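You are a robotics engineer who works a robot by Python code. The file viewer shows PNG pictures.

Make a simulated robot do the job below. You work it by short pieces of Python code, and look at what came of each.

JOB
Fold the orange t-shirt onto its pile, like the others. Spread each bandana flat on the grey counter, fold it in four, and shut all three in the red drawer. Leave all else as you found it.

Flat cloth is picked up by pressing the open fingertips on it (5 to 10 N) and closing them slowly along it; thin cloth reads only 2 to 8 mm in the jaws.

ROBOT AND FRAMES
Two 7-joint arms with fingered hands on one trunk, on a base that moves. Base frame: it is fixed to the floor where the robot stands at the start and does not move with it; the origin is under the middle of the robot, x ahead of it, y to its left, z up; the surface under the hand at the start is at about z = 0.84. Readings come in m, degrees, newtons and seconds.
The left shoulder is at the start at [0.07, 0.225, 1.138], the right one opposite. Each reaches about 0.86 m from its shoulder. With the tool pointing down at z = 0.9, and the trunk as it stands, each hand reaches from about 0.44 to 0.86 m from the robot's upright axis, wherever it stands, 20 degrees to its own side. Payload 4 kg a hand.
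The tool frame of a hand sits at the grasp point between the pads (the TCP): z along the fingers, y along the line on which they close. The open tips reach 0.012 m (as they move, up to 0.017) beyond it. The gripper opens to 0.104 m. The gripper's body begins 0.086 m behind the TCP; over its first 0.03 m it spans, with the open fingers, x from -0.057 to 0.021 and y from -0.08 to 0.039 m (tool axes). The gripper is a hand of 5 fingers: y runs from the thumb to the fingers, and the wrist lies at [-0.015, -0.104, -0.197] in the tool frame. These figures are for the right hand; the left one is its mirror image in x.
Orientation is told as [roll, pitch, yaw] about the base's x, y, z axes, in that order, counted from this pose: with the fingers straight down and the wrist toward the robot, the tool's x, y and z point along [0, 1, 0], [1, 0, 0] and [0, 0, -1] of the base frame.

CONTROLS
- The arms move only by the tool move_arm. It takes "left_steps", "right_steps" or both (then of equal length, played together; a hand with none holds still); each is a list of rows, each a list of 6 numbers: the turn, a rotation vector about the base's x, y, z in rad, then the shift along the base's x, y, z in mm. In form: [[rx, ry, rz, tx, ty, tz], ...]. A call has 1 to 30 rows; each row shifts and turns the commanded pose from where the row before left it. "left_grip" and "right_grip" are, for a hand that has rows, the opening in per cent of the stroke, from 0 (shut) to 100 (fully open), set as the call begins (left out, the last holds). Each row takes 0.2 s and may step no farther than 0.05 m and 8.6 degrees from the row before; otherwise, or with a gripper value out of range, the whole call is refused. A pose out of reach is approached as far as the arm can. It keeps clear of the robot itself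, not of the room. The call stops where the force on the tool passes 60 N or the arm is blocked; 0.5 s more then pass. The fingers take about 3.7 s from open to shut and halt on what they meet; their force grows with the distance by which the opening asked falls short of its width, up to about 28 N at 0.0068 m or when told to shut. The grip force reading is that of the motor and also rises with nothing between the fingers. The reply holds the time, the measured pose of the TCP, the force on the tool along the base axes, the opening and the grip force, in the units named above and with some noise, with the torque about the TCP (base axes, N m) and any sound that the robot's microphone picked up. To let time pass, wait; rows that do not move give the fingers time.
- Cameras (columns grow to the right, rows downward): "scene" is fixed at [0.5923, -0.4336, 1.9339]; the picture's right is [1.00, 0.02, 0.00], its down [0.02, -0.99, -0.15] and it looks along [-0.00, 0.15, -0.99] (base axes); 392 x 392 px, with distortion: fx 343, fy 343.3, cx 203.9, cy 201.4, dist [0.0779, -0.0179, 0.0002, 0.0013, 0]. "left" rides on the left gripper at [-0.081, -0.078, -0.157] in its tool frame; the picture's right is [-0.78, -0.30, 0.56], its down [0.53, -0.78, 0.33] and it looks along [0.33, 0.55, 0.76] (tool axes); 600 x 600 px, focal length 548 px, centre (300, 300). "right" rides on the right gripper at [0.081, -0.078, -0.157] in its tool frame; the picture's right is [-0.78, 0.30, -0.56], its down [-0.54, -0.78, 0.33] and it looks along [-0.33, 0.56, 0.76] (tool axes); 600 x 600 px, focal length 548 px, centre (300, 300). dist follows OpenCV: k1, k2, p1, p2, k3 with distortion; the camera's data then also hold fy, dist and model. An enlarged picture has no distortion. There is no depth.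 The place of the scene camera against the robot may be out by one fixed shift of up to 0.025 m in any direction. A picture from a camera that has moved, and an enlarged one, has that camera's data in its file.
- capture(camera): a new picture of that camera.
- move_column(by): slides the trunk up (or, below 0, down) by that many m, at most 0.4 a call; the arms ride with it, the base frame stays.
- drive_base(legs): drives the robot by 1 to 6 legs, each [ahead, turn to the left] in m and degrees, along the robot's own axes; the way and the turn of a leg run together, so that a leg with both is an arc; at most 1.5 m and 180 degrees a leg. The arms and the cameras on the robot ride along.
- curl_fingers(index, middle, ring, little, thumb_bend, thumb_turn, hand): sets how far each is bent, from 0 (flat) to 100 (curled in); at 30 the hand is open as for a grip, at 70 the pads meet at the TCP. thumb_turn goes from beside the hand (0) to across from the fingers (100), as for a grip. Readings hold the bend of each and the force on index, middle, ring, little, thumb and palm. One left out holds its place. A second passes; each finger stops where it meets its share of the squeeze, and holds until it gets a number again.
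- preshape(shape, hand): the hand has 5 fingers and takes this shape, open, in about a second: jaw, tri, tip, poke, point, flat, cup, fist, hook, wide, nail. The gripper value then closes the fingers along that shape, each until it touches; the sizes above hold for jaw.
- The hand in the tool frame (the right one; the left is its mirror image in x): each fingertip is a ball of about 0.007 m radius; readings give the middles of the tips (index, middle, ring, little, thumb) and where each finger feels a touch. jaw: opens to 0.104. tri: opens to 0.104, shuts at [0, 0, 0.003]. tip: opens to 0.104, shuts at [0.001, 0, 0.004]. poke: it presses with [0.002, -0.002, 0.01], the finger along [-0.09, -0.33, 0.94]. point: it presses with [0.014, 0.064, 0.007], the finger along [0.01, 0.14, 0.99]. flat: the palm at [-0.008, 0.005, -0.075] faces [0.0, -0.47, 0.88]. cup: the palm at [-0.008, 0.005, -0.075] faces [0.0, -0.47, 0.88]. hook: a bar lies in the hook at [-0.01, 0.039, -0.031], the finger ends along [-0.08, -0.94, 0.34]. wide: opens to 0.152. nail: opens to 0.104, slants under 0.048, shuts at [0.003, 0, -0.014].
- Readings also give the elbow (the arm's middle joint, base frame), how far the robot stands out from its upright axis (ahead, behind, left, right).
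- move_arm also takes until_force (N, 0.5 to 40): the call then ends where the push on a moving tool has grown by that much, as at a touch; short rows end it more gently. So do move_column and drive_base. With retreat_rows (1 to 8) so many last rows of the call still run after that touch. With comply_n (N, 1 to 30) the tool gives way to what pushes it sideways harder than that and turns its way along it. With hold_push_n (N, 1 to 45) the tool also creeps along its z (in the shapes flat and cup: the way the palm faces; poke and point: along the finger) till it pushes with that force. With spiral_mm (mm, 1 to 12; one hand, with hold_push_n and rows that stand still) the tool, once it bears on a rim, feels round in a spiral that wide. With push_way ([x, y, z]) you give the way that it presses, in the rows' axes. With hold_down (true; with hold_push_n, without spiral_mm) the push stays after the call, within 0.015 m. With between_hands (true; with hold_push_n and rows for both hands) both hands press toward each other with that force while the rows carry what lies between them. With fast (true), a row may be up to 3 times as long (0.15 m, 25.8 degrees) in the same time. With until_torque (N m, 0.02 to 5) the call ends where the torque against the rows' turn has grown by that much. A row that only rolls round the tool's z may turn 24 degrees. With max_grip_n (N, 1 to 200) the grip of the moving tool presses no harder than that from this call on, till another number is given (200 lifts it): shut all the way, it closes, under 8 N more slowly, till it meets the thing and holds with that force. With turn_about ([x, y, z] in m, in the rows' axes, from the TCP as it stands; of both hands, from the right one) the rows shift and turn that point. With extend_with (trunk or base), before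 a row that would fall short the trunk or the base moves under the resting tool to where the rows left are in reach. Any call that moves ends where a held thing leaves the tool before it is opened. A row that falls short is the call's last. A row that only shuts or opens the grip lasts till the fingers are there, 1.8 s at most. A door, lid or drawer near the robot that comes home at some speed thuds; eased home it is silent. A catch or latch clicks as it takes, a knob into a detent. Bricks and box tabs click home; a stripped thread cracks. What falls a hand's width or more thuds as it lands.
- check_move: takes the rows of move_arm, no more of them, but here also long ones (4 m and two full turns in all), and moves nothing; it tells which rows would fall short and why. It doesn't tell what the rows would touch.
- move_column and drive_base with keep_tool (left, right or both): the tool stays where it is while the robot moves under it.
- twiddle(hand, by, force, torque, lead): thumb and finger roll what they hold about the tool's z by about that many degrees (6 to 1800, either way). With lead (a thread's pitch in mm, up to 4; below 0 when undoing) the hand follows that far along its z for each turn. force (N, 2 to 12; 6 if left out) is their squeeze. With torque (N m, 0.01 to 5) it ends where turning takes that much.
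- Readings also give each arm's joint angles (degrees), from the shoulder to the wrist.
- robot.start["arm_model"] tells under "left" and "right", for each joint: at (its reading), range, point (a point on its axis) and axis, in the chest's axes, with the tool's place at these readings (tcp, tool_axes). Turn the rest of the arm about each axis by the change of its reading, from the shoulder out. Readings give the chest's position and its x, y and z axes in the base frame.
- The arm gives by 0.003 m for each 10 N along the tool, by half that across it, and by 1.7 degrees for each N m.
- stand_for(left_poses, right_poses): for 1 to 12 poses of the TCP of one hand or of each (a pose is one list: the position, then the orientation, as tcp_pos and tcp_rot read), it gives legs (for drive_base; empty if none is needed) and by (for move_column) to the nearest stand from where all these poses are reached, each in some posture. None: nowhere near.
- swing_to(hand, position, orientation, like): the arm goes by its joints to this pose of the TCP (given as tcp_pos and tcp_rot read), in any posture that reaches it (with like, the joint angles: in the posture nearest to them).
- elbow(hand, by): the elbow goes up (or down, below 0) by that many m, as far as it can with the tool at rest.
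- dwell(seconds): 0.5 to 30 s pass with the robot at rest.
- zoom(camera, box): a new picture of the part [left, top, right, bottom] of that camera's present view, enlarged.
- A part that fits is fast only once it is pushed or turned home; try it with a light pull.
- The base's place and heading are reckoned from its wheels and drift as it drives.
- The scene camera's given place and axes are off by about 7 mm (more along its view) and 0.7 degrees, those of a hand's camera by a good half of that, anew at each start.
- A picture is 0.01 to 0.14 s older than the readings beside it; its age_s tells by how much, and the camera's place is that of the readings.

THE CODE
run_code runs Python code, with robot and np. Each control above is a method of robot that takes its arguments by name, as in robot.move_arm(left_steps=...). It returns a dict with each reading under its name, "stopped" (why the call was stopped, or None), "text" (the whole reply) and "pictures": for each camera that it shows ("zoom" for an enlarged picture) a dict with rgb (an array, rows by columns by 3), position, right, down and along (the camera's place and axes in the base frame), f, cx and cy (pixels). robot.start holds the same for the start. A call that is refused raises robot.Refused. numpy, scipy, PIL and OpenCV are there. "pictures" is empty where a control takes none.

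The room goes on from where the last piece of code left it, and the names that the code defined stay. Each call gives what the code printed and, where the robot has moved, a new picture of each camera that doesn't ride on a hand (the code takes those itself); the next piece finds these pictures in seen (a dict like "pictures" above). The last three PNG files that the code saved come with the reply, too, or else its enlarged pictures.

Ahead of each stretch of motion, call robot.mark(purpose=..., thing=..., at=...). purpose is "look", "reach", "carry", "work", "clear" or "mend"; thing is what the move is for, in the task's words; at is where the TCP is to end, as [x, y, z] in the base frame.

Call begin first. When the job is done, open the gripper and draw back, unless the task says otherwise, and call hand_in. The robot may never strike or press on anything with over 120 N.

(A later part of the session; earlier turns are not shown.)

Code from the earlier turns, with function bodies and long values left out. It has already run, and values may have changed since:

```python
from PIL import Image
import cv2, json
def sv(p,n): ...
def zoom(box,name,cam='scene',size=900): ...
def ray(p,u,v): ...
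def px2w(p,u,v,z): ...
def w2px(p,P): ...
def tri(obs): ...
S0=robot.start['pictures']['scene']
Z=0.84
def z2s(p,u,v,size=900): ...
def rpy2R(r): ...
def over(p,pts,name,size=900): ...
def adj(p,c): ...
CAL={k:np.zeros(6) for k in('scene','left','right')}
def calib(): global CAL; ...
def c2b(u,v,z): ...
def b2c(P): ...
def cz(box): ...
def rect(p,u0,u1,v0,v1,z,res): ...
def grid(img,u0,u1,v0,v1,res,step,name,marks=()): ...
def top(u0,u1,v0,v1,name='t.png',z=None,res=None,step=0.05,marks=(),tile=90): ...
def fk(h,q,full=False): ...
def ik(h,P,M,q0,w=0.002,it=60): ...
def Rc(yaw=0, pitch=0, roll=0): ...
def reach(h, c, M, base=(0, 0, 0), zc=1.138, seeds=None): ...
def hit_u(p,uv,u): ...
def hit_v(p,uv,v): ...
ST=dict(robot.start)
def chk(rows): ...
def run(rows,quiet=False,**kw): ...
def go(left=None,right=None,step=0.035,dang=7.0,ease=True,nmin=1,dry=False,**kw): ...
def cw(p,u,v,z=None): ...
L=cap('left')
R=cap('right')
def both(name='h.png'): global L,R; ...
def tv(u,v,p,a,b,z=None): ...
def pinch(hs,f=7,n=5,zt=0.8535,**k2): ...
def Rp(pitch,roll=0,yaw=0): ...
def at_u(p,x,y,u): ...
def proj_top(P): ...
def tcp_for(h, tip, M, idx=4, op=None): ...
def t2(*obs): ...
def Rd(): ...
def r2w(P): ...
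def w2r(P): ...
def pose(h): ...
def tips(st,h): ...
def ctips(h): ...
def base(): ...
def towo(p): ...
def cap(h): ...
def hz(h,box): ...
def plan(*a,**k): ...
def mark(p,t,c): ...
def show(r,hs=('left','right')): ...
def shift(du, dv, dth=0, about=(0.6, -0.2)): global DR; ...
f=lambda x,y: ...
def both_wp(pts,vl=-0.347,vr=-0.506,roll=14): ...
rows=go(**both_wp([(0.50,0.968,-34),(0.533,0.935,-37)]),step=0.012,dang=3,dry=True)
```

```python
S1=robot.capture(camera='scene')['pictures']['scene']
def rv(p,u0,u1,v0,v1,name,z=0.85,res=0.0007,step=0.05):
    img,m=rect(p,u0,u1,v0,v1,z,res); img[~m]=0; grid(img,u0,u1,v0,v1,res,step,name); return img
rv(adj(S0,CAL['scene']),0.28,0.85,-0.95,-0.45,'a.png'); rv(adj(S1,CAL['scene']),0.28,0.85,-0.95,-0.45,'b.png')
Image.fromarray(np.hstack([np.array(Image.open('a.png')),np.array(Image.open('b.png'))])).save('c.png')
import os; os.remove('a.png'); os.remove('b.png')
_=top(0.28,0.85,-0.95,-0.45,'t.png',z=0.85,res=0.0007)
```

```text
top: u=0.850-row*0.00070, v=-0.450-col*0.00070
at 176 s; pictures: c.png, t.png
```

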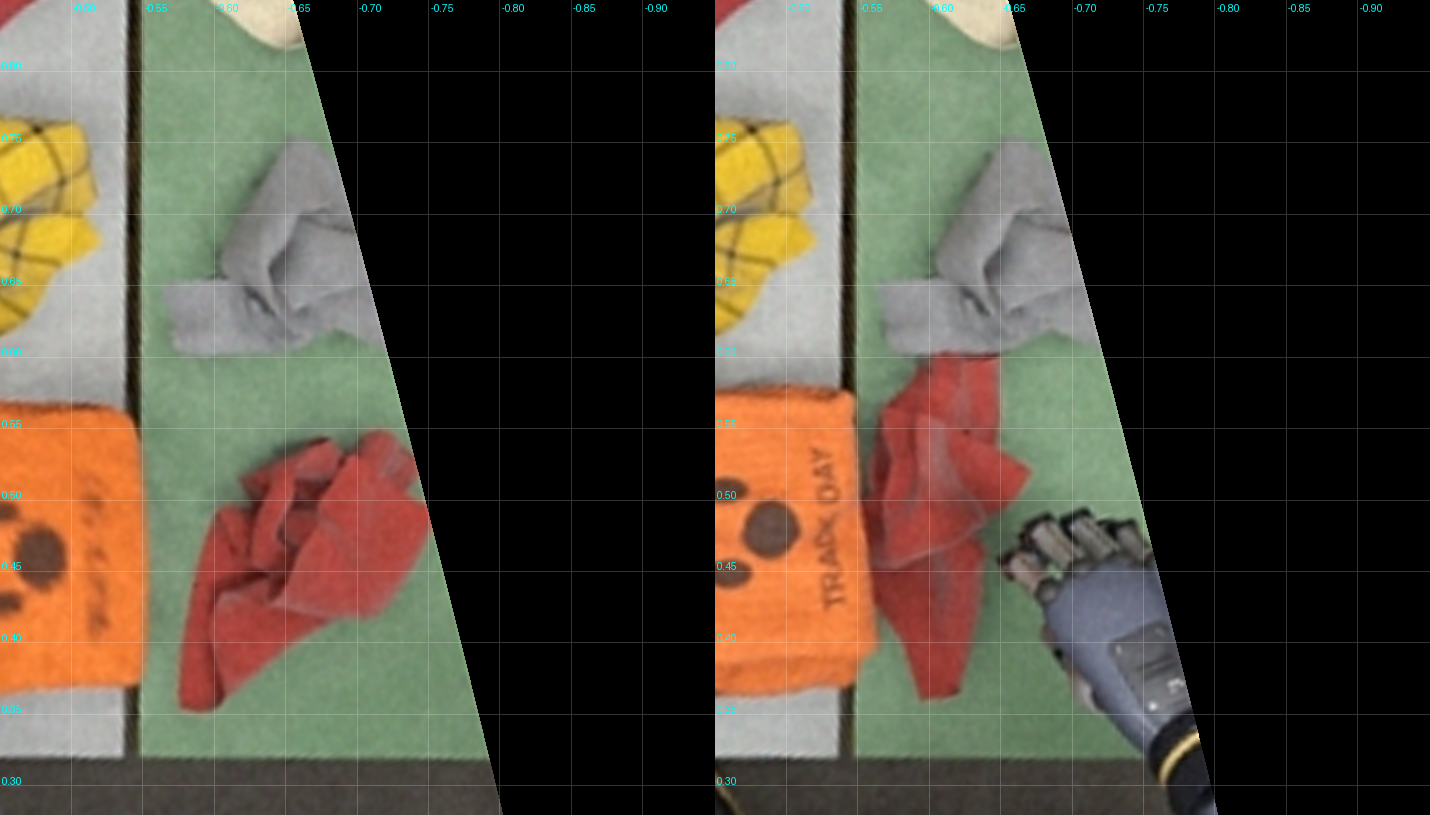

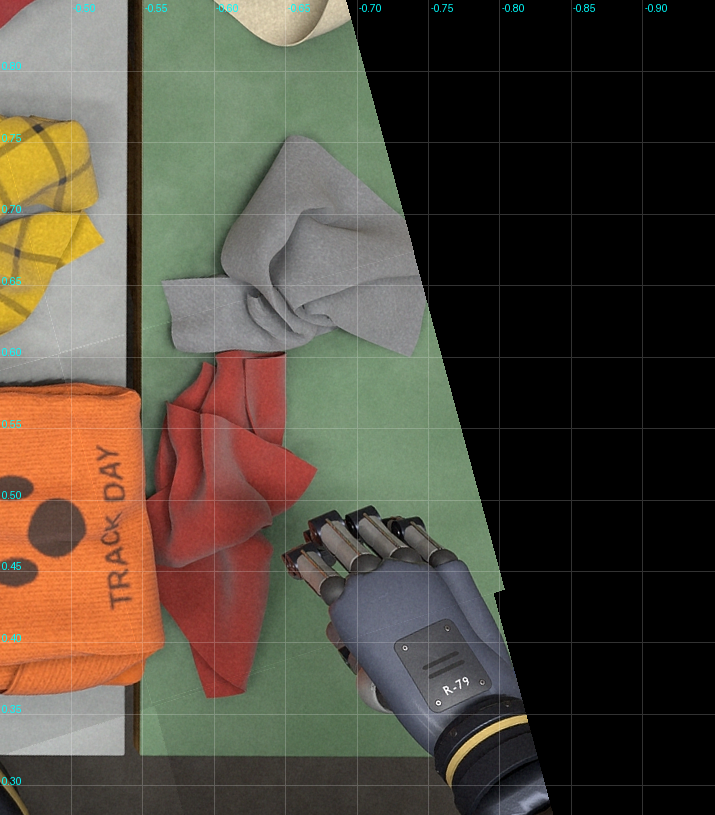

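```python
f=lambda x,y:(0.65-y*0.0004,-0.22-x*0.0004)
print('paw',tv(*f(650,400),R,47,190,z=0.9),'Y',tv(*f(728,275),R,165,210,z=0.9),'corner',tv(*f(790,178),R,235,212,z=0.9))
print('blue cloth',cw(R,470,552,0.85),cw(R,420,598,0.85),cw(R,550,598,0.85))
f=lambda x,y:(0.85-y*0.0007,-0.45-x*0.0007)
print('red hump',tv(*f(201,412),R,255,305,z=0.85),tv(*f(316,469),R,267,466,z=0.85))
Image.fromarray(np.hstack([cv2.resize(S0['rgb'][330:392,0:100],None,fx=6,fy=6,interpolation=cv2.INTER_CUBIC),cv2.resize(S1['rgb'][330:392,0:100],None,fx=6,fy=6,interpolation=cv2.INTER_CUBIC)])).save('a.png')
mark('mend','red cloth on the green counter',(0.479,-0.654,0.858))
go(right=[((0.49,-0.612,0.95),Rc(6)),((0.497,-0.606,0.915),Rc(-3))],right_grip=100,step=0.008,dang=3)
sv(cap('right'),'b.png'); print(ctips('right'))
```

```text
paw (array([ 0.4918, -0.4776,  0.9113]), 0.0004) Y (array([ 0.5418, -0.51  ,  0.9095]), 0.0011) corner (array([ 0.5799, -0.5319,  0.9138]), 0.0007)
blue cloth [ 0.6281 -0.8389  0.85  ] [ 0.5666 -0.8197  0.85  ] [ 0.6701 -0.9294  0.85  ]
red hump (array([ 0.5667, -0.5814,  0.8916]), 0.0024) (array([ 0.5237, -0.6674,  0.8641]), 0.0012)
R c [ 0.4974 -0.6055  0.914 ] rot [0.1, 0.1, -17.5] F [1.0, 0.7, -1.1] op 0.103 gf 0.0 elb [ 0.15 -0.8   1.09]
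  t 179.7 chest z 1.2575 []
[[ 0.556  -0.6032  0.9106]
 [ 0.5556 -0.6195  0.9108]
 [ 0.5539 -0.6354  0.9148]
 [ 0.5495 -0.6504  0.9315]
 [ 0.4385 -0.6017  0.9121]]
at 180 s; pictures: scene, a.png, b.png
```

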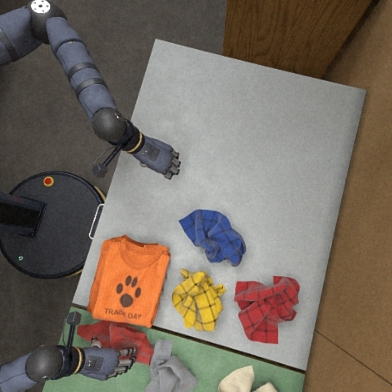

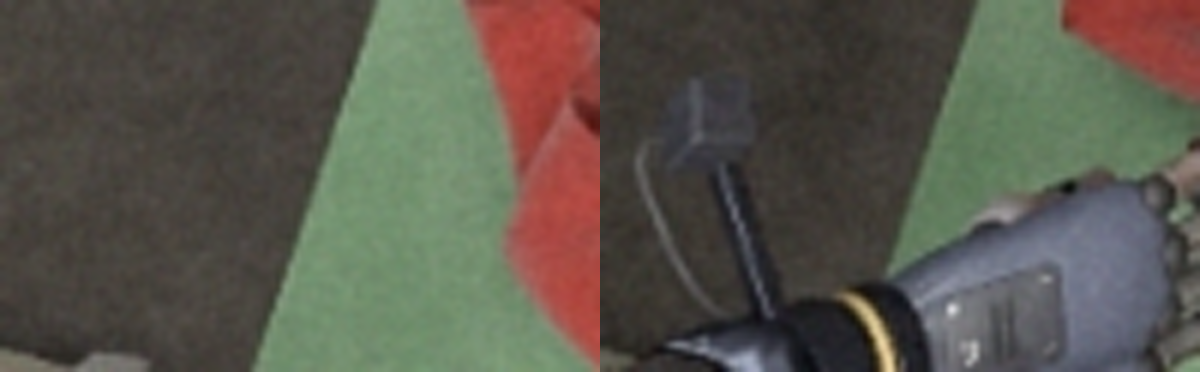

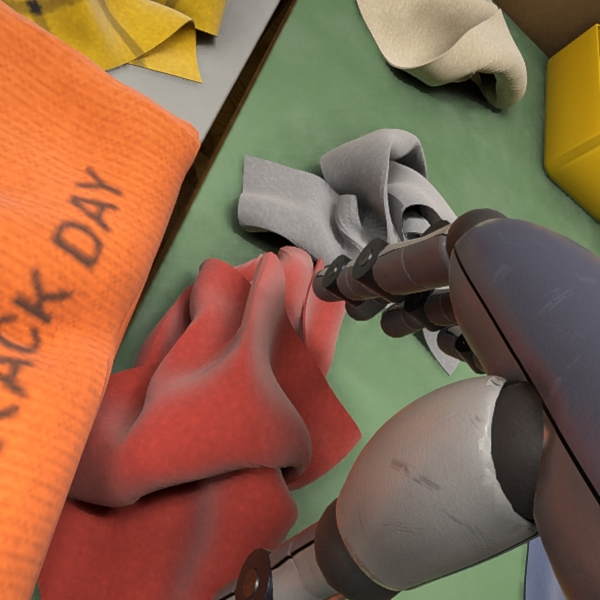

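```python
go(right=[((0.497,-0.606,0.875),Rc(-3))],step=0.015,ease=False)
go(right=[((0.497,-0.606,0.855),Rc(-3))],step=0.007,ease=False,until_force=5)
zc_=max(pose('right')[0][2]-0.0005,0.855)
go(right=[((0.477,-0.659,zc_),Rc(-31))],step=0.007,dang=3.5)
go(right=[((0.477,-0.659,0.90),Rc(-31)),((0.43,-0.60,0.98),Rc(-10)),((0.40,-0.47,1.0),Rc(0))],step=0.03)
_=top(0.28,0.85,-0.95,-0.45,'t.png',z=0.85,res=0.0007)
```

```text
R c [ 0.4972 -0.6064  0.8751] rot [0.1, 0.2, -17.5] F [-0.1, -1.2, 1.1] op 0.103 gf 0.2 elb [ 0.14 -0.79  1.07]
  t 180.8 chest z 1.2575 []
R c [ 0.4973 -0.6056  0.8566] rot [-0.3, -0.3, -16.9] F [-1.2, -0.5, 5.3] op 0.103 gf 0.1 elb [ 0.14 -0.79  1.07]
  t 182.1 chest z 1.2576 []
R c [ 0.4764 -0.659   0.8566] rot [0.0, -0.4, -45.4] F [1.5, -0.5, 5.5] op 0.1015 gf 0.1 elb [ 0.12 -0.79  1.06]
  t 184.8 chest z 1.2573 []
R c [ 0.4001 -0.4701  0.9981] rot [0.2, 0.4, -14.3] F [-1.6, -0.5, -1.3] op 0.103 gf 0.0 elb [ 0.19 -0.75  1.07]
  t 187.7 chest z 1.2572 []
top: u=0.850-row*0.00070, v=-0.450-col*0.00070
at 188 s; pictures: scene, t.png
```

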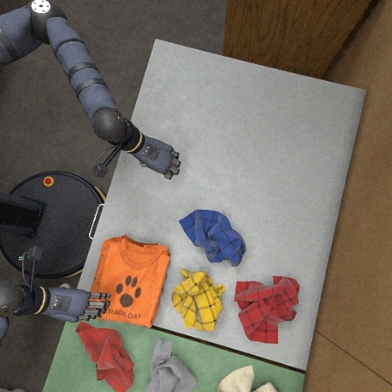

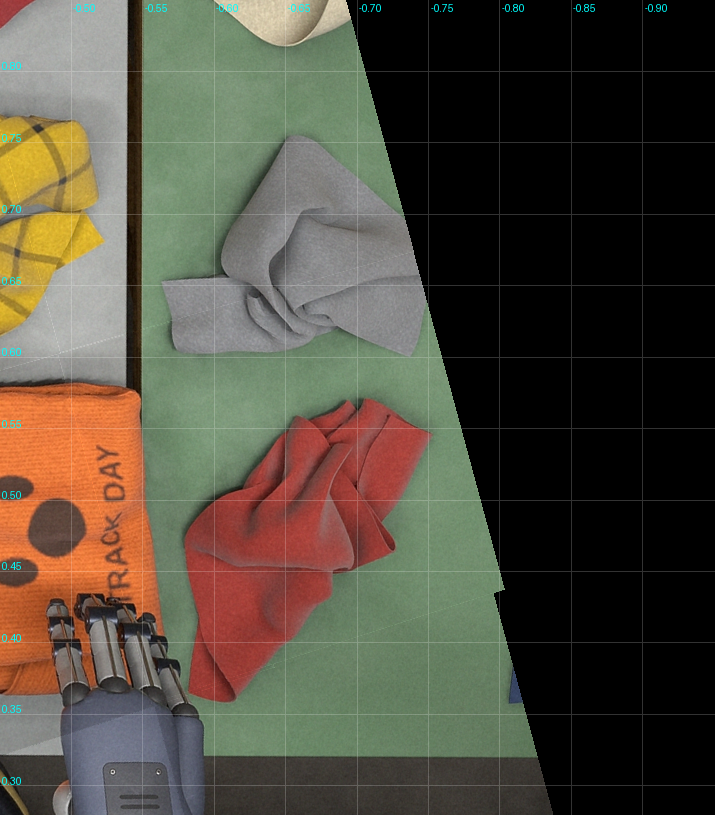

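```python
mark('reach','blue bandana',(0.59,-0.2,0.86))
b=base(); tu,tv_=-0.01,-0.03
hd=np.degrees(np.arctan2(tv_-b[1],tu-b[0])); d=np.hypot(tv_-b[1],tu-b[0])
show(robot.drive_base(legs=[[0,float(hd-b[2])],[float(d),0],[0,float(-hd)]])); print(base())
both(); _=top(0.3,1.1,-0.6,0.4)
for h in('left','right'): print([proj_top(p).round(4) for p in tips(ST,h)])
```

```text
L c [0.5897 0.2089 1.0098] rot [0.1, -0.3, -25.1] F [1.1, 1.3, -0.2] op 0.0293 gf 0.0 elb [0.27 0.46 1.18]
R c [ 0.4827 -0.1599  0.9979] rot [0.3, 0.5, -15.3] F [0.3, -0.4, 0.2] op 0.103 gf 0.0 elb [ 0.27 -0.44  1.07]
  t 196.7 chest z 1.2571 []
(-0.0023, -0.0219, -1.8)
top: u=1.100-row*0.00100, v=0.400-col*0.00100
[array([0.5981, 0.2827]), array([0.6015, 0.3032]), array([0.6041, 0.3246]), array([0.6089, 0.3497]), array([0.5483, 0.3003])]
[array([ 0.5172, -0.1348]), array([ 0.5188, -0.154 ]), array([ 0.5189, -0.1725]), array([ 0.5086, -0.1893]), array([ 0.3816, -0.1383])]
at 197 s; pictures: scene, h.png, t.png
```

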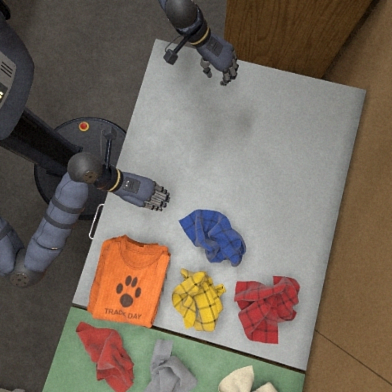

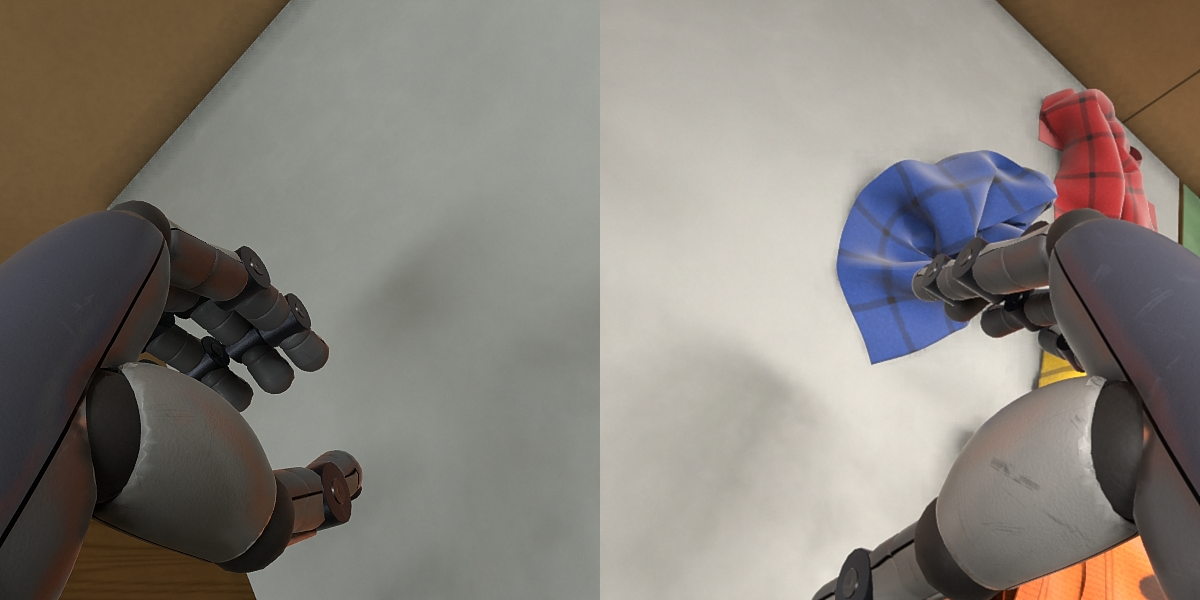

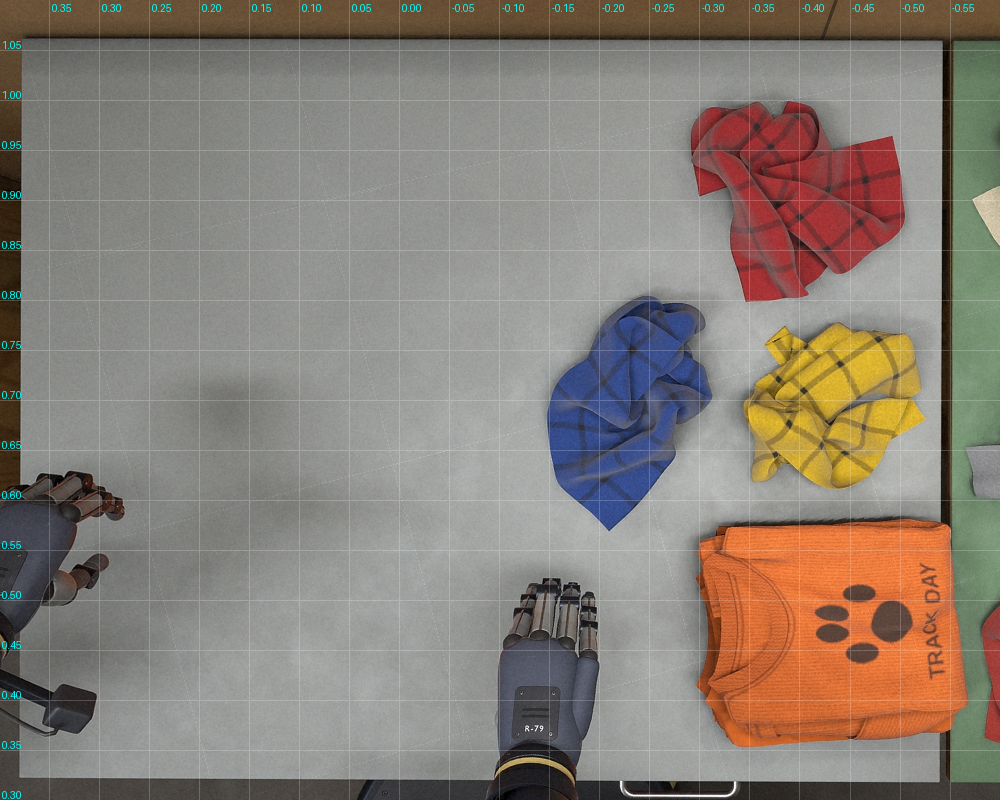

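```python
print(cw(R,271,364,0.841),'scene .569,-.210'); print(cw(R,579,175,Z),'1.059,-.543'); print(cw(L,107,209,Z),'1.062,.378',cw(L,248,570,Z))
_=top(0.55,0.83,-0.38,-0.1,step=0.02,res=0.0003,tile=55)
sv(hz('right',[210,130,470,390]),'a.png')
```

```text
[ 0.5764 -0.2088  0.841 ] scene .569,-.210
[ 1.078  -0.5475  0.84  ] 1.059,-.543
[1.0724 0.3796 0.84  ] 1.062,.378 [0.6253 0.3789 0.84  ]
top: u=0.830-row*0.00030, v=-0.100-col*0.00030
at 197 s; pictures: t.png, a.png
```

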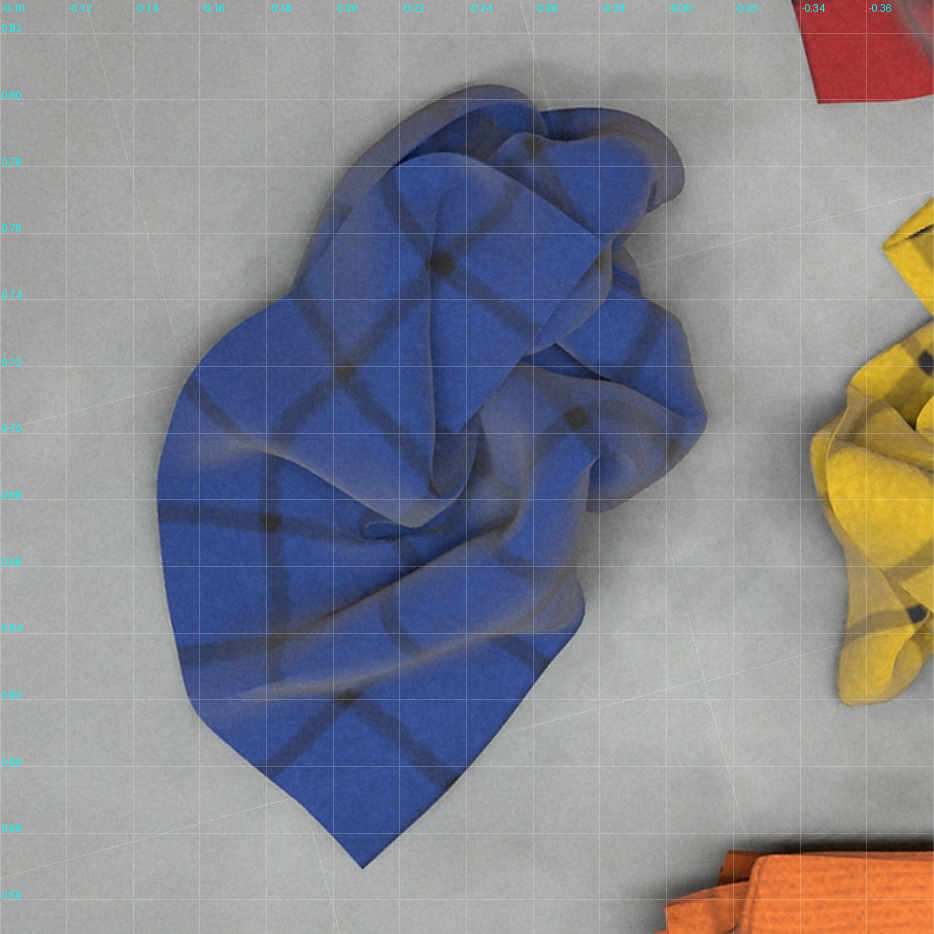

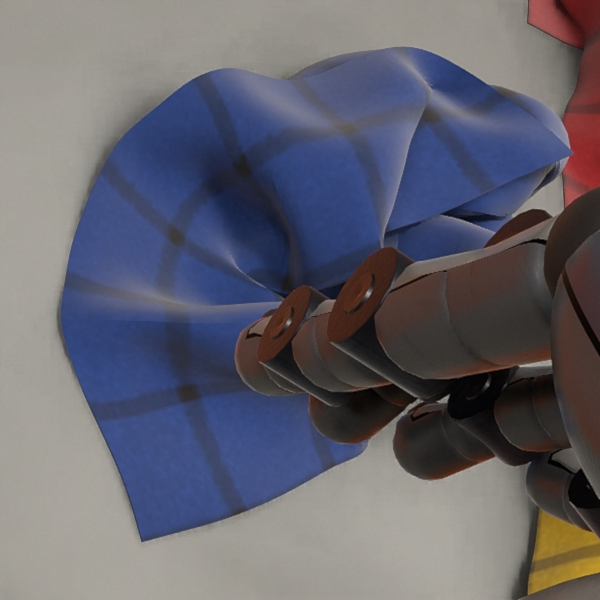

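```python
shift(-0.009,0.0)
R=cap('right'); Rz=hz('right',[370,140,470,240]); sv(Rz,'a.png')
f=lambda x,y:(0.83-y*0.0003,-0.1-x*0.0003)
Rq=hz('right',[210,130,470,390])
print('B',tv(*f(607,241),Rq,571,153)); print('cross',tv(*f(442,264),Rq,432,118),tv(*f(345,372),Rq,349,129),tv(*f(273,521),Rq,176,238))
print('A',tv(*f(363,868),Rq,142,541))
print('edge mid',tv(*f(535,333),Rq,470,186))
```

```text
B (array([ 0.7525, -0.2828,  0.9091]), 0.0009)
cross (array([ 0.7471, -0.2362,  0.8872]), 0.0017) (array([ 0.7164, -0.2076,  0.8859]), 0.0011) (array([ 0.6734, -0.1825,  0.8392]), 0.0007)
A (array([ 0.569 , -0.2095,  0.8388]), 0.0009)
edge mid (array([ 0.7286, -0.2605,  0.8881]), 0.001)
at 197 s; pictures: a.png
```

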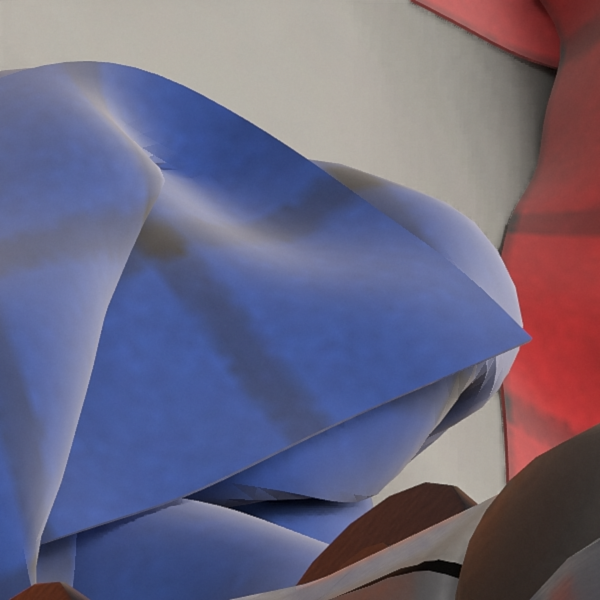

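```python
mark('reach','blue bandana',(0.594,-0.208,0.853))
go(right=[((0.56,-0.195,0.92),Rc(0)),((0.594,-0.208,0.862),Rc(0))],left=[((0.55,0.21,1.0),Rc(-25,10)),((0.52,0.21,0.99),Rc(-40,20))],right_grip=22,nmin=14)
R=cap('right'); sv(R,'a.png'); print(ctips('right'))
```

```text
L c [0.5198 0.2099 0.9902] rot [0.2, -19.9, -54.4] F [2.6, 0.4, -0.4] op 0.0293 gf 0.1 elb [0.16 0.51 1.2 ]
R c [ 0.5944 -0.2077  0.8619] rot [0.1, -0.1, -14.3] F [-0.3, -1.2, -1.4] op 0.0216 gf 0.0 elb [ 0.25 -0.42  1.05]
  t 200.0 chest z 1.2568 []
[[ 0.6137 -0.2015  0.8576]
 [ 0.6136 -0.2187  0.8574]
 [ 0.6152 -0.2348  0.86  ]
 [ 0.615  -0.2496  0.8732]
 [ 0.5753 -0.207   0.8596]]
at 200 s; pictures: scene, a.png
```

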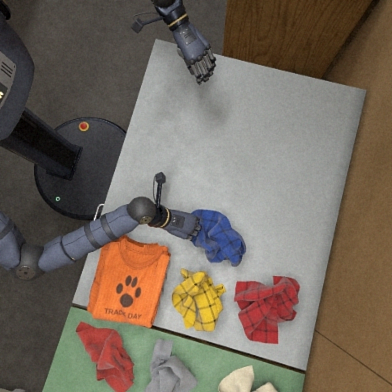

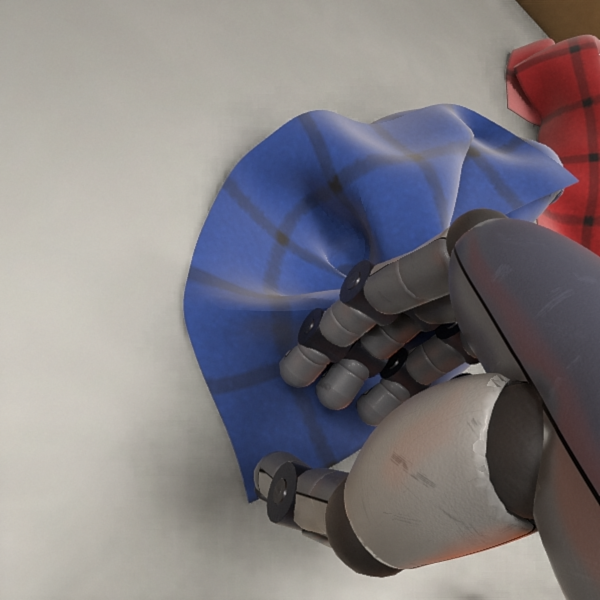

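```python
print(cw(R,249,502,0.841))
pinch(['right'],zt=0.8525,max_grip_n=14)
mark('work','blue bandana',(0.56,-0.08,1.25))
go(right=[((0.594,-0.2,0.90),Rc(0,4))],step=0.012,ease=False)
R=cap('right'); sv(R,'a.png'); print(ST['right_fingertips'])
```

```text
[ 0.5666 -0.2091  0.841 ]
R c [ 0.5944 -0.2067  0.8522] rot [0.3, -0.2, -14.3] F [0.1, -2.9, 8.6] op 0.024 gf 0.1 elb [ 0.25 -0.42  1.05]
  t 201.3 chest z 1.2568 ['right_touch: [-, -, -, -, [0.0031, -0.0231, 0.0124]]']
R c [ 0.5945 -0.2073  0.8532] rot [0.2, -0.3, -14.3] F [-0.6, -2.6, 7.6] op 0.0 gf 14.3 elb [ 0.25 -0.42  1.05]
  t 203.6 chest z 1.2568 ['right_touch: [-, -, -, -, [0.0029, -0.0138, 0.013]]']
R c [ 0.593  -0.2006  0.8957] rot [0.0, -3.8, -14.2] F [0.8, -1.2, 0.4] op 0.0 gf 14.1 elb [ 0.25 -0.43  1.05]
  t 204.8 chest z 1.2568 []
[[0.0066, 0.0037, 0.0049], [-0.01, 0.0047, 0.0052], [-0.0274, -0.0009, -0.0005], [-0.0432, 0.002, -0.0115], [0.0002, -0.0094, 0.0044]]
at 205 s; pictures: scene, a.png
```

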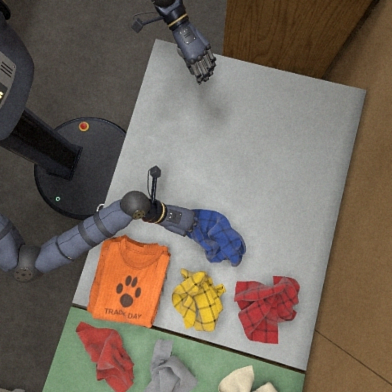

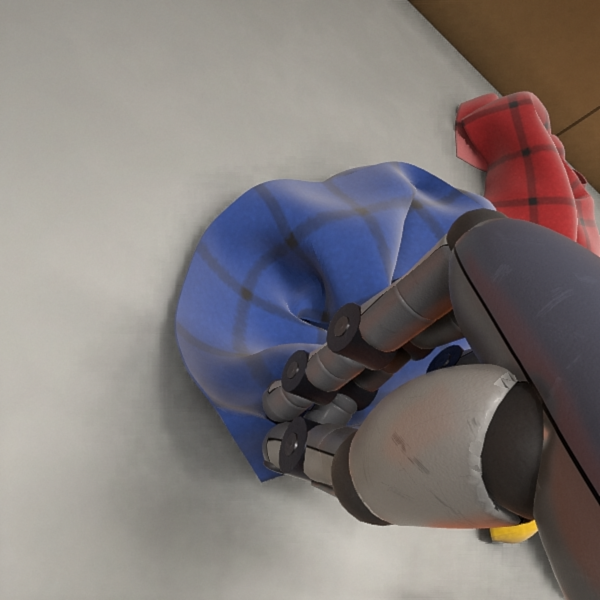

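```python
CAMT={}
for h in('left','right'):
    p=robot.capture(camera=h)['pictures'][h]; M=rpy2R(ST[h+'_tcp_rot']); 
    CAMT[h]=dict(position=M.T@(p['position']-np.array(ST[h+'_tcp_pos'])),**{k:M.T@p[k] for k in('right','down','along')})
def vcam(h,c,M):
    T=CAMT[h]; return dict(position=c2b(*c)+M@T['position'],right=M@T['right'],down=M@T['down'],along=M@T['along'],f=548,cx=300,cy=300)
for c,M in [((0.50,0.17,0.97),Rc(-50,35)),((0.48,0.15,0.96),Rc(-45,40))]:
    p=vcam('left',c,M); print([w2px(p,c2b(0.61,-0.06,z)).round(0) for z in(0.84,0.92,1.0,1.1)],reach('left',c,M,base(),1.257,[ST['left_joint angles']]))
wr=[((0.62,-0.17,1.0),Rc(0,12)),((0.62,-0.11,1.14),Rc(0,25)),((0.60,-0.06,1.255),Rc(0,35))]
wl=[((0.51,0.20,0.985),Rc(-42,26)),((0.495,0.18,0.975),Rc(-44,33)),((0.48,0.16,0.96),Rc(-45,40))]
rows=go(left=wl,right=wr,step=0.03,dry=True); run(rows); robot.dwell(seconds=0.6)
both(); _=zoom([130,90,290,250],'a.png',size=800)
```

```text
[array([491., 281.]), array([435., 201.]), array([372., 112.]), array([280., -17.])] (np.float64(0.0003), array([ 24.,  70., -47., 112., 127., -12., -65.]), array([0.14, 0.5 , 1.15]))
[array([496., 305.]), array([437., 223.]), array([373., 133.]), array([284.,   7.])] (np.float64(0.0001), array([ 15.,  69., -46., 117.,  47.,   2.,  10.]), array([0.12, 0.5 , 1.13]))
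16 rows every row is in reach
left fingertips at the last pose, as now bent (base frame): [[0.52, 0.013, 0.971], [0.535, 0.022, 0.971], [0.548, 0.033, 0.974], [0.557, 0.045, 0.985], [0.508, 0.046, 0.944]]
right fingertips at the last pose, as now bent (base frame): [[0.585, -0.204, 1.252], [0.582, -0.221, 1.253], [0.57, -0.236, 1.254], [0.562, -0.25, 1.265], [0.573, -0.208, 1.246]]
L c [0.4805 0.1595 0.96  ] rot [-0.1, -40.1, -59.2] F [2.7, 0.9, -1.7] op 0.0293 gf 0.2 elb [0.14 0.51 1.17]
R c [ 0.6004 -0.0599  1.2545] rot [0.0, -34.9, -14.5] F [-3.1, -1.9, -1.0] op 0.0 gf 11.4 elb [ 0.37 -0.32  1.17]
  t 209.4 chest z 1.2566 []
at 211 s; pictures: scene, h.png, a.png
```

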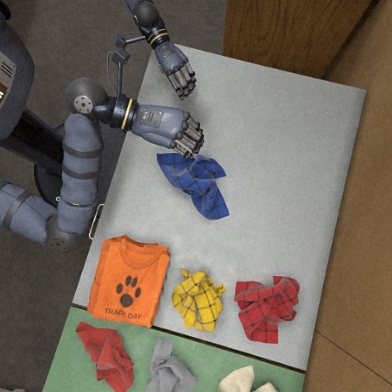

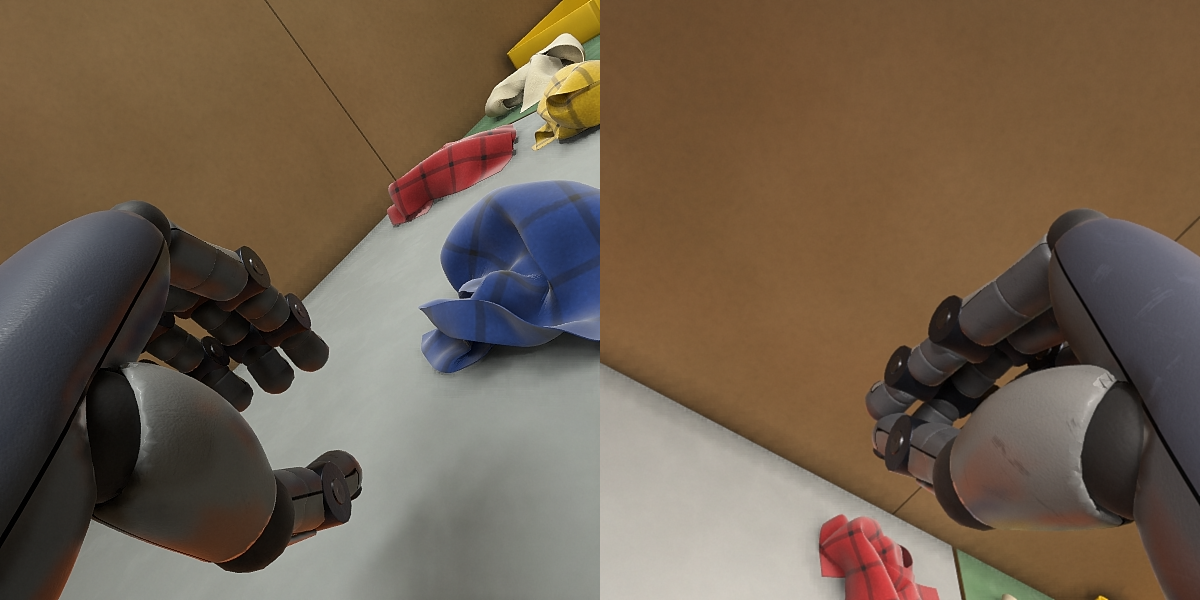

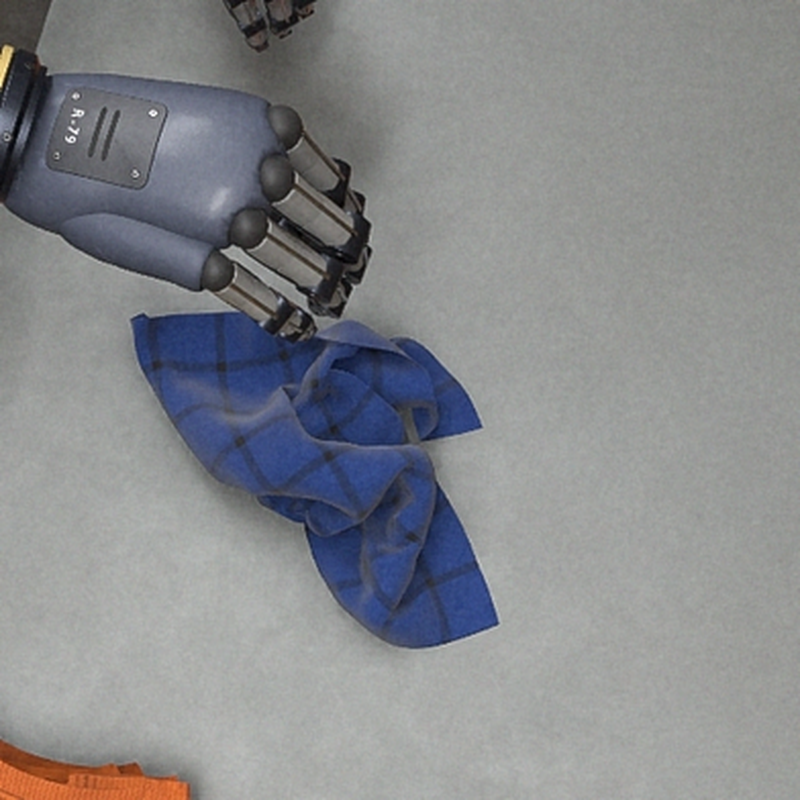

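```python
_=top(0.42,0.80,-0.28,0.12,step=0.02,res=0.0004,tile=60); sv(hz('left',[380,160,600,380]),'a.png'); print(ST['right_fingertips'])
```

```text
top: u=0.800-row*0.00040, v=0.120-col*0.00040
[[0.0075, 0.0041, 0.0036], [-0.011, 0.002, 0.0033], [-0.0283, 0.0016, 0.0002], [-0.0429, 0.0032, -0.0116], [-0.0013, -0.0042, 0.0026]]
at 211 s; pictures: t.png, a.png
```

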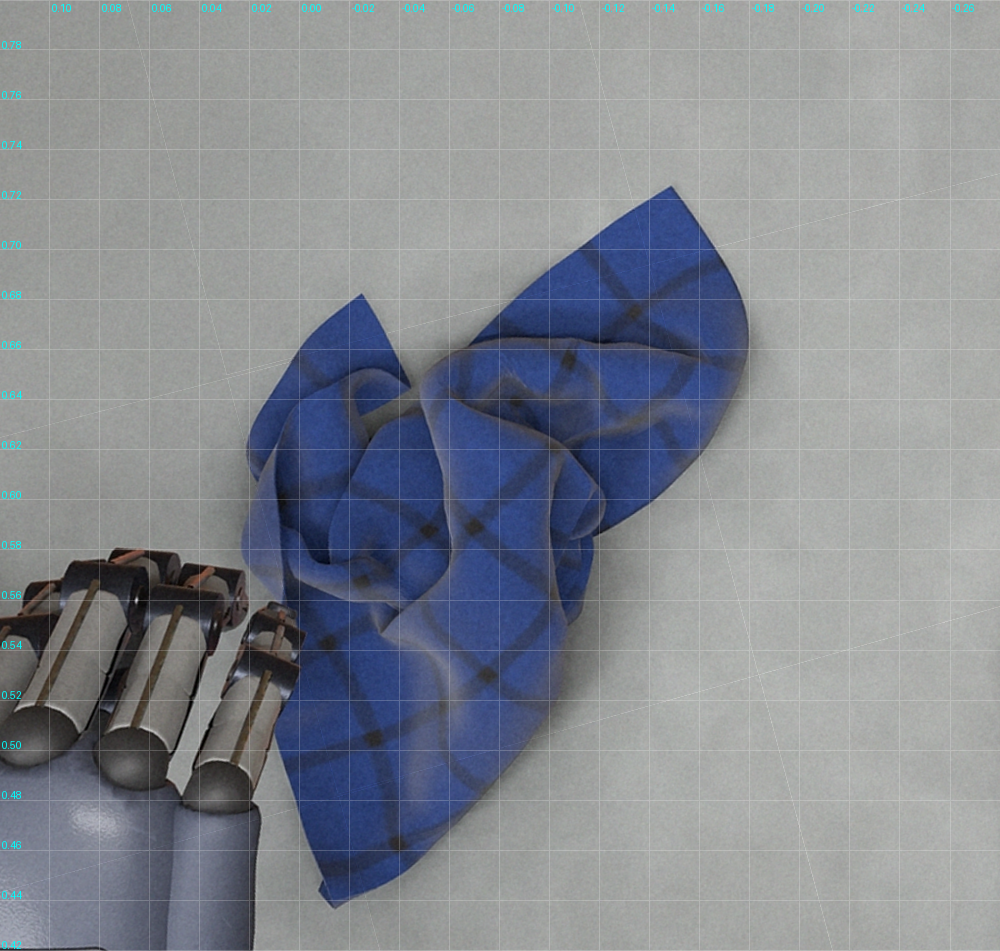

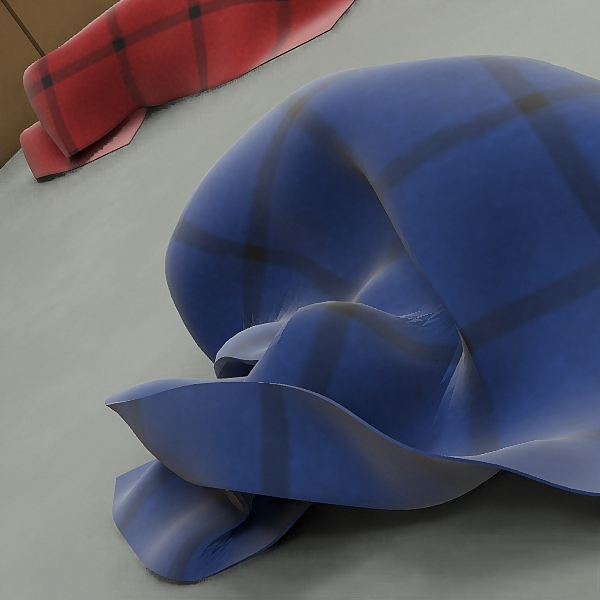

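```python
Lq=hz('left',[380,160,600,380]); f=lambda x,y:(0.80-y*0.0004,0.12-x*0.0004)
print('tip',tv(*f(411,387),Lq,107,403),'C1',tv(*f(362,294),Lq,117,478),tv(*f(362,294),Lq,107,403))
print('edge pts',tv(*f(300,395),Lq,275,385),tv(*f(355,372),Lq,140,400),tv(*f(248,450),Lq,180,583))
for x,y in[(117,478),(114,515),(180,583),(160,461)]: print(cw(Lq,x,y,0.841))
for z in(0.86,0.87,0.88): print(z,cw(Lq,107,403,z),cw(Lq,275,385,z))
```

```text
tip (array([ 0.6546, -0.0383,  0.8659]), 0.0143) C1 (array([ 0.6821, -0.0253,  0.8403]), 0.0006) (array([ 0.6798, -0.0334,  0.8622]), 0.0043)
edge pts (array([ 0.6271, -0.0225,  0.8612]), 0.023) (array([ 0.6516, -0.0285,  0.8663]), 0.0005) (array([0.6194, 0.0201, 0.8396]), 0.001)
[ 0.6802 -0.0248  0.841 ]
[ 0.6669 -0.0073  0.841 ]
[0.6163 0.0209 0.841 ]
[ 0.6656 -0.0314  0.841 ]
0.86 [ 0.6803 -0.0388  0.86  ] [ 0.6074 -0.0355  0.86  ]
0.87 [ 0.659  -0.0242  0.87  ] [ 0.5903 -0.0211  0.87  ]
0.88 [ 0.6377 -0.0096  0.88  ] [ 0.5731 -0.0067  0.88  ]
at 211 s; pictures: 660_zoom.png
```

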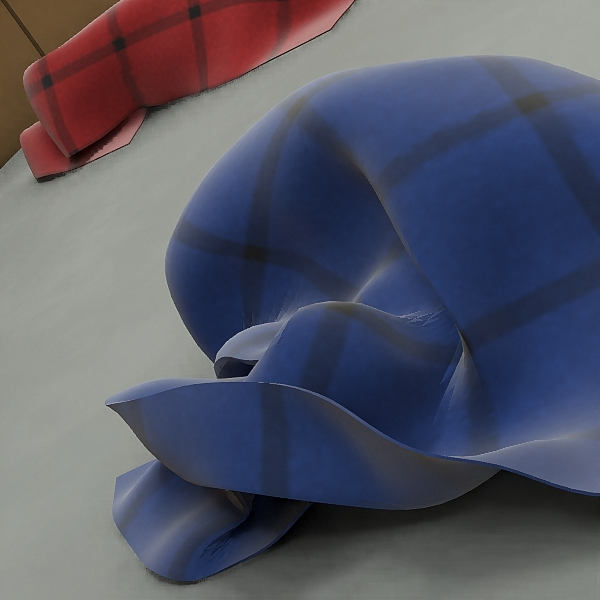

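```python
mark('mend','blue bandana',(0.478,-0.022,0.853))
go(right=[((0.53,-0.04,1.05),Rc(-4,14)),((0.485,-0.025,0.91),Rc(-10,2)),((0.476,-0.023,0.863),Rc(-10))],left=[((0.49,0.20,0.97),Rc(-45,36)),((0.50,0.23,0.98),Rc(-45,33)),((0.50,0.24,0.98),Rc(-45,32))],right_grip=42,max_grip_n=200,step=0.04)
both(); print(ctips('right'))
```

```text
L c [0.4998 0.2405 0.9797] rot [-0.2, -32.4, -59.1] F [2.3, -0.6, -0.7] op 0.0293 gf 0.1 elb [0.13 0.52 1.24]
R c [ 0.4754 -0.0236  0.8625] rot [-0.1, -0.2, -24.4] F [0.1, -1.8, -0.2] op 0.0425 gf 0.1 elb [ 0.26 -0.3   1.  ]
  t 213.8 chest z 1.257 []
[[ 0.5054 -0.0227  0.8578]
 [ 0.5014 -0.0397  0.8584]
 [ 0.4994 -0.0563  0.8624]
 [ 0.498  -0.0711  0.8751]
 [ 0.446  -0.0183  0.8596]]
at 214 s; pictures: scene, h.png
```

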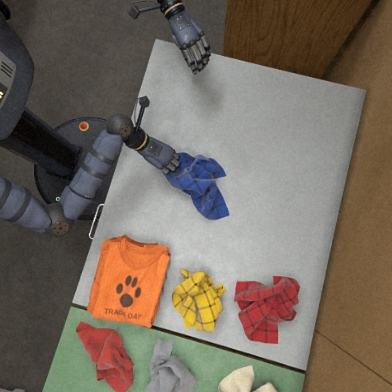

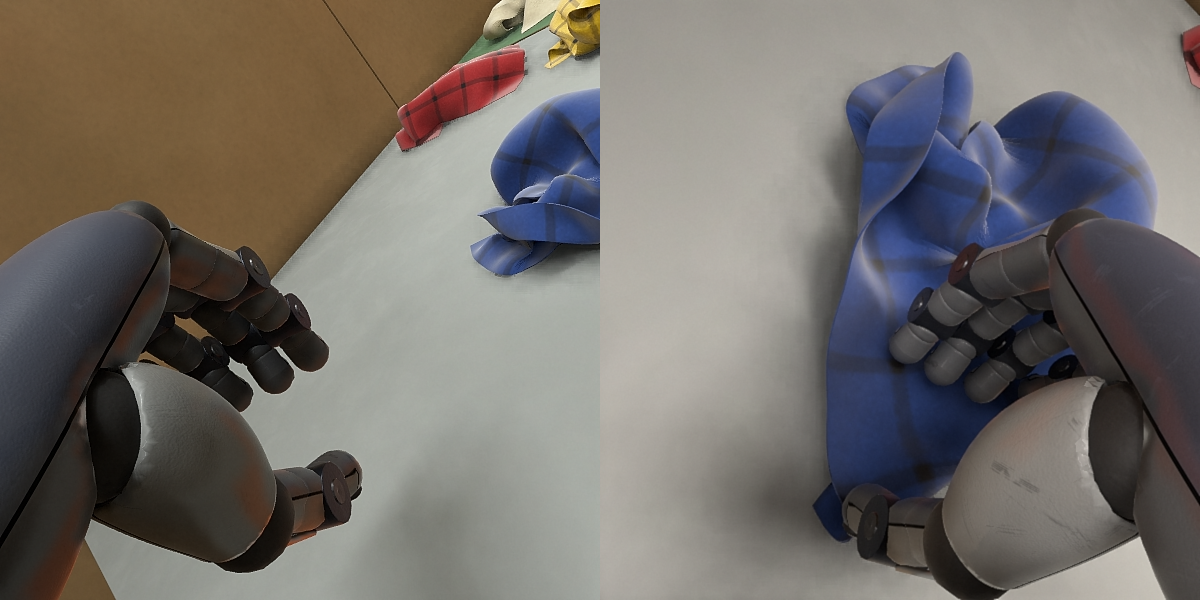

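```python
pinch(['right'],zt=0.8525,max_grip_n=200)
mark('work','blue bandana',(0.58,-0.04,1.25))
go(right=[((0.49,-0.028,0.92),Rc(-10,3))],step=0.015,ease=False)
sv(hz('right',[190,320,410,540]),'a.png'); print(ST['right_fingertips'])
```

```text
R c [ 0.4756 -0.0227  0.8524] rot [0.1, -0.1, -24.3] F [0.0, -0.8, 7.0] op 0.0439 gf 0.0 elb [ 0.26 -0.3   1.  ]
  t 215.1 chest z 1.2569 []
R c [ 0.4759 -0.0226  0.8517] rot [0.1, -0.2, -24.3] F [-1.0, -1.7, 7.4] op 0.0 gf 27.6 elb [ 0.26 -0.3   1.  ]
  t 218.2 chest z 1.257 []
R c [ 0.4901 -0.0289  0.916 ] rot [-0.5, -2.6, -24.3] F [-0.8, 0.0, -0.7] op 0.0 gf 28.1 elb [ 0.28 -0.3   1.02]
  t 219.7 chest z 1.2569 []
[[0.0058, -0.0009, 0.003], [-0.0104, -0.0006, 0.0043], [-0.0281, -0.0009, -0.0001], [-0.0431, 0.0015, -0.0116], [0.0002, -0.0157, 0.0017]]
at 220 s; pictures: scene, a.png
```

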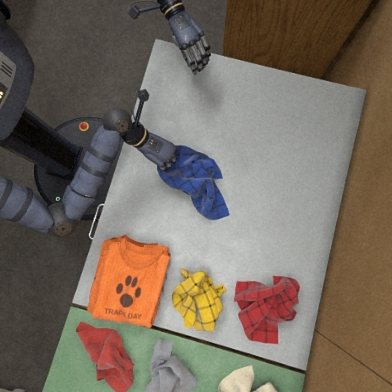

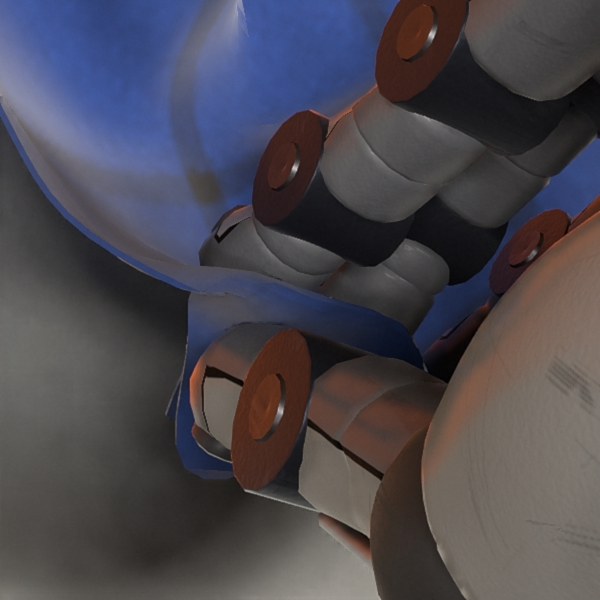

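```python
wr=[((0.54,-0.045,1.05),Rc(-6,10)),((0.585,-0.06,1.18),Rc(0,20)),((0.60,-0.07,1.26),Rc(5,28))]
rows=go(right=wr,step=0.028,dry=True); run(rows); show(robot.dwell(seconds=0.6),['right'])
both(); _=zoom([130,90,290,250],'a.png',size=800); print(ST['right_fingertips'])
```

```text
16 rows every row is in reach
right fingertips at the last pose, as now bent (base frame): [[0.576, -0.213, 1.257], [0.574, -0.229, 1.256], [0.57, -0.246, 1.258], [0.563, -0.26, 1.271], [0.563, -0.217, 1.251]]
R c [ 0.6004 -0.0701  1.2597] rot [0.6, -28.3, -9.4] F [-2.6, -0.7, -0.8] op 0.0 gf 27.8 elb [ 0.37 -0.34  1.18]
  t 223.4 chest z 1.2564 []
R c [ 0.6002 -0.0698  1.2596] rot [0.6, -28.3, -9.5] F [-2.6, -0.7, -0.8] op 0.0 gf 28.1 elb [ 0.37 -0.34  1.18]
  t 224.0 chest z 1.2564 []
[[0.0058, -0.0009, 0.003], [-0.0104, -0.0006, 0.0043], [-0.0281, -0.0009, -0.0001], [-0.0431, 0.0015, -0.0116], [0.0007, -0.0143, 0.0019]]
at 225 s; pictures: scene, h.png, a.png
```

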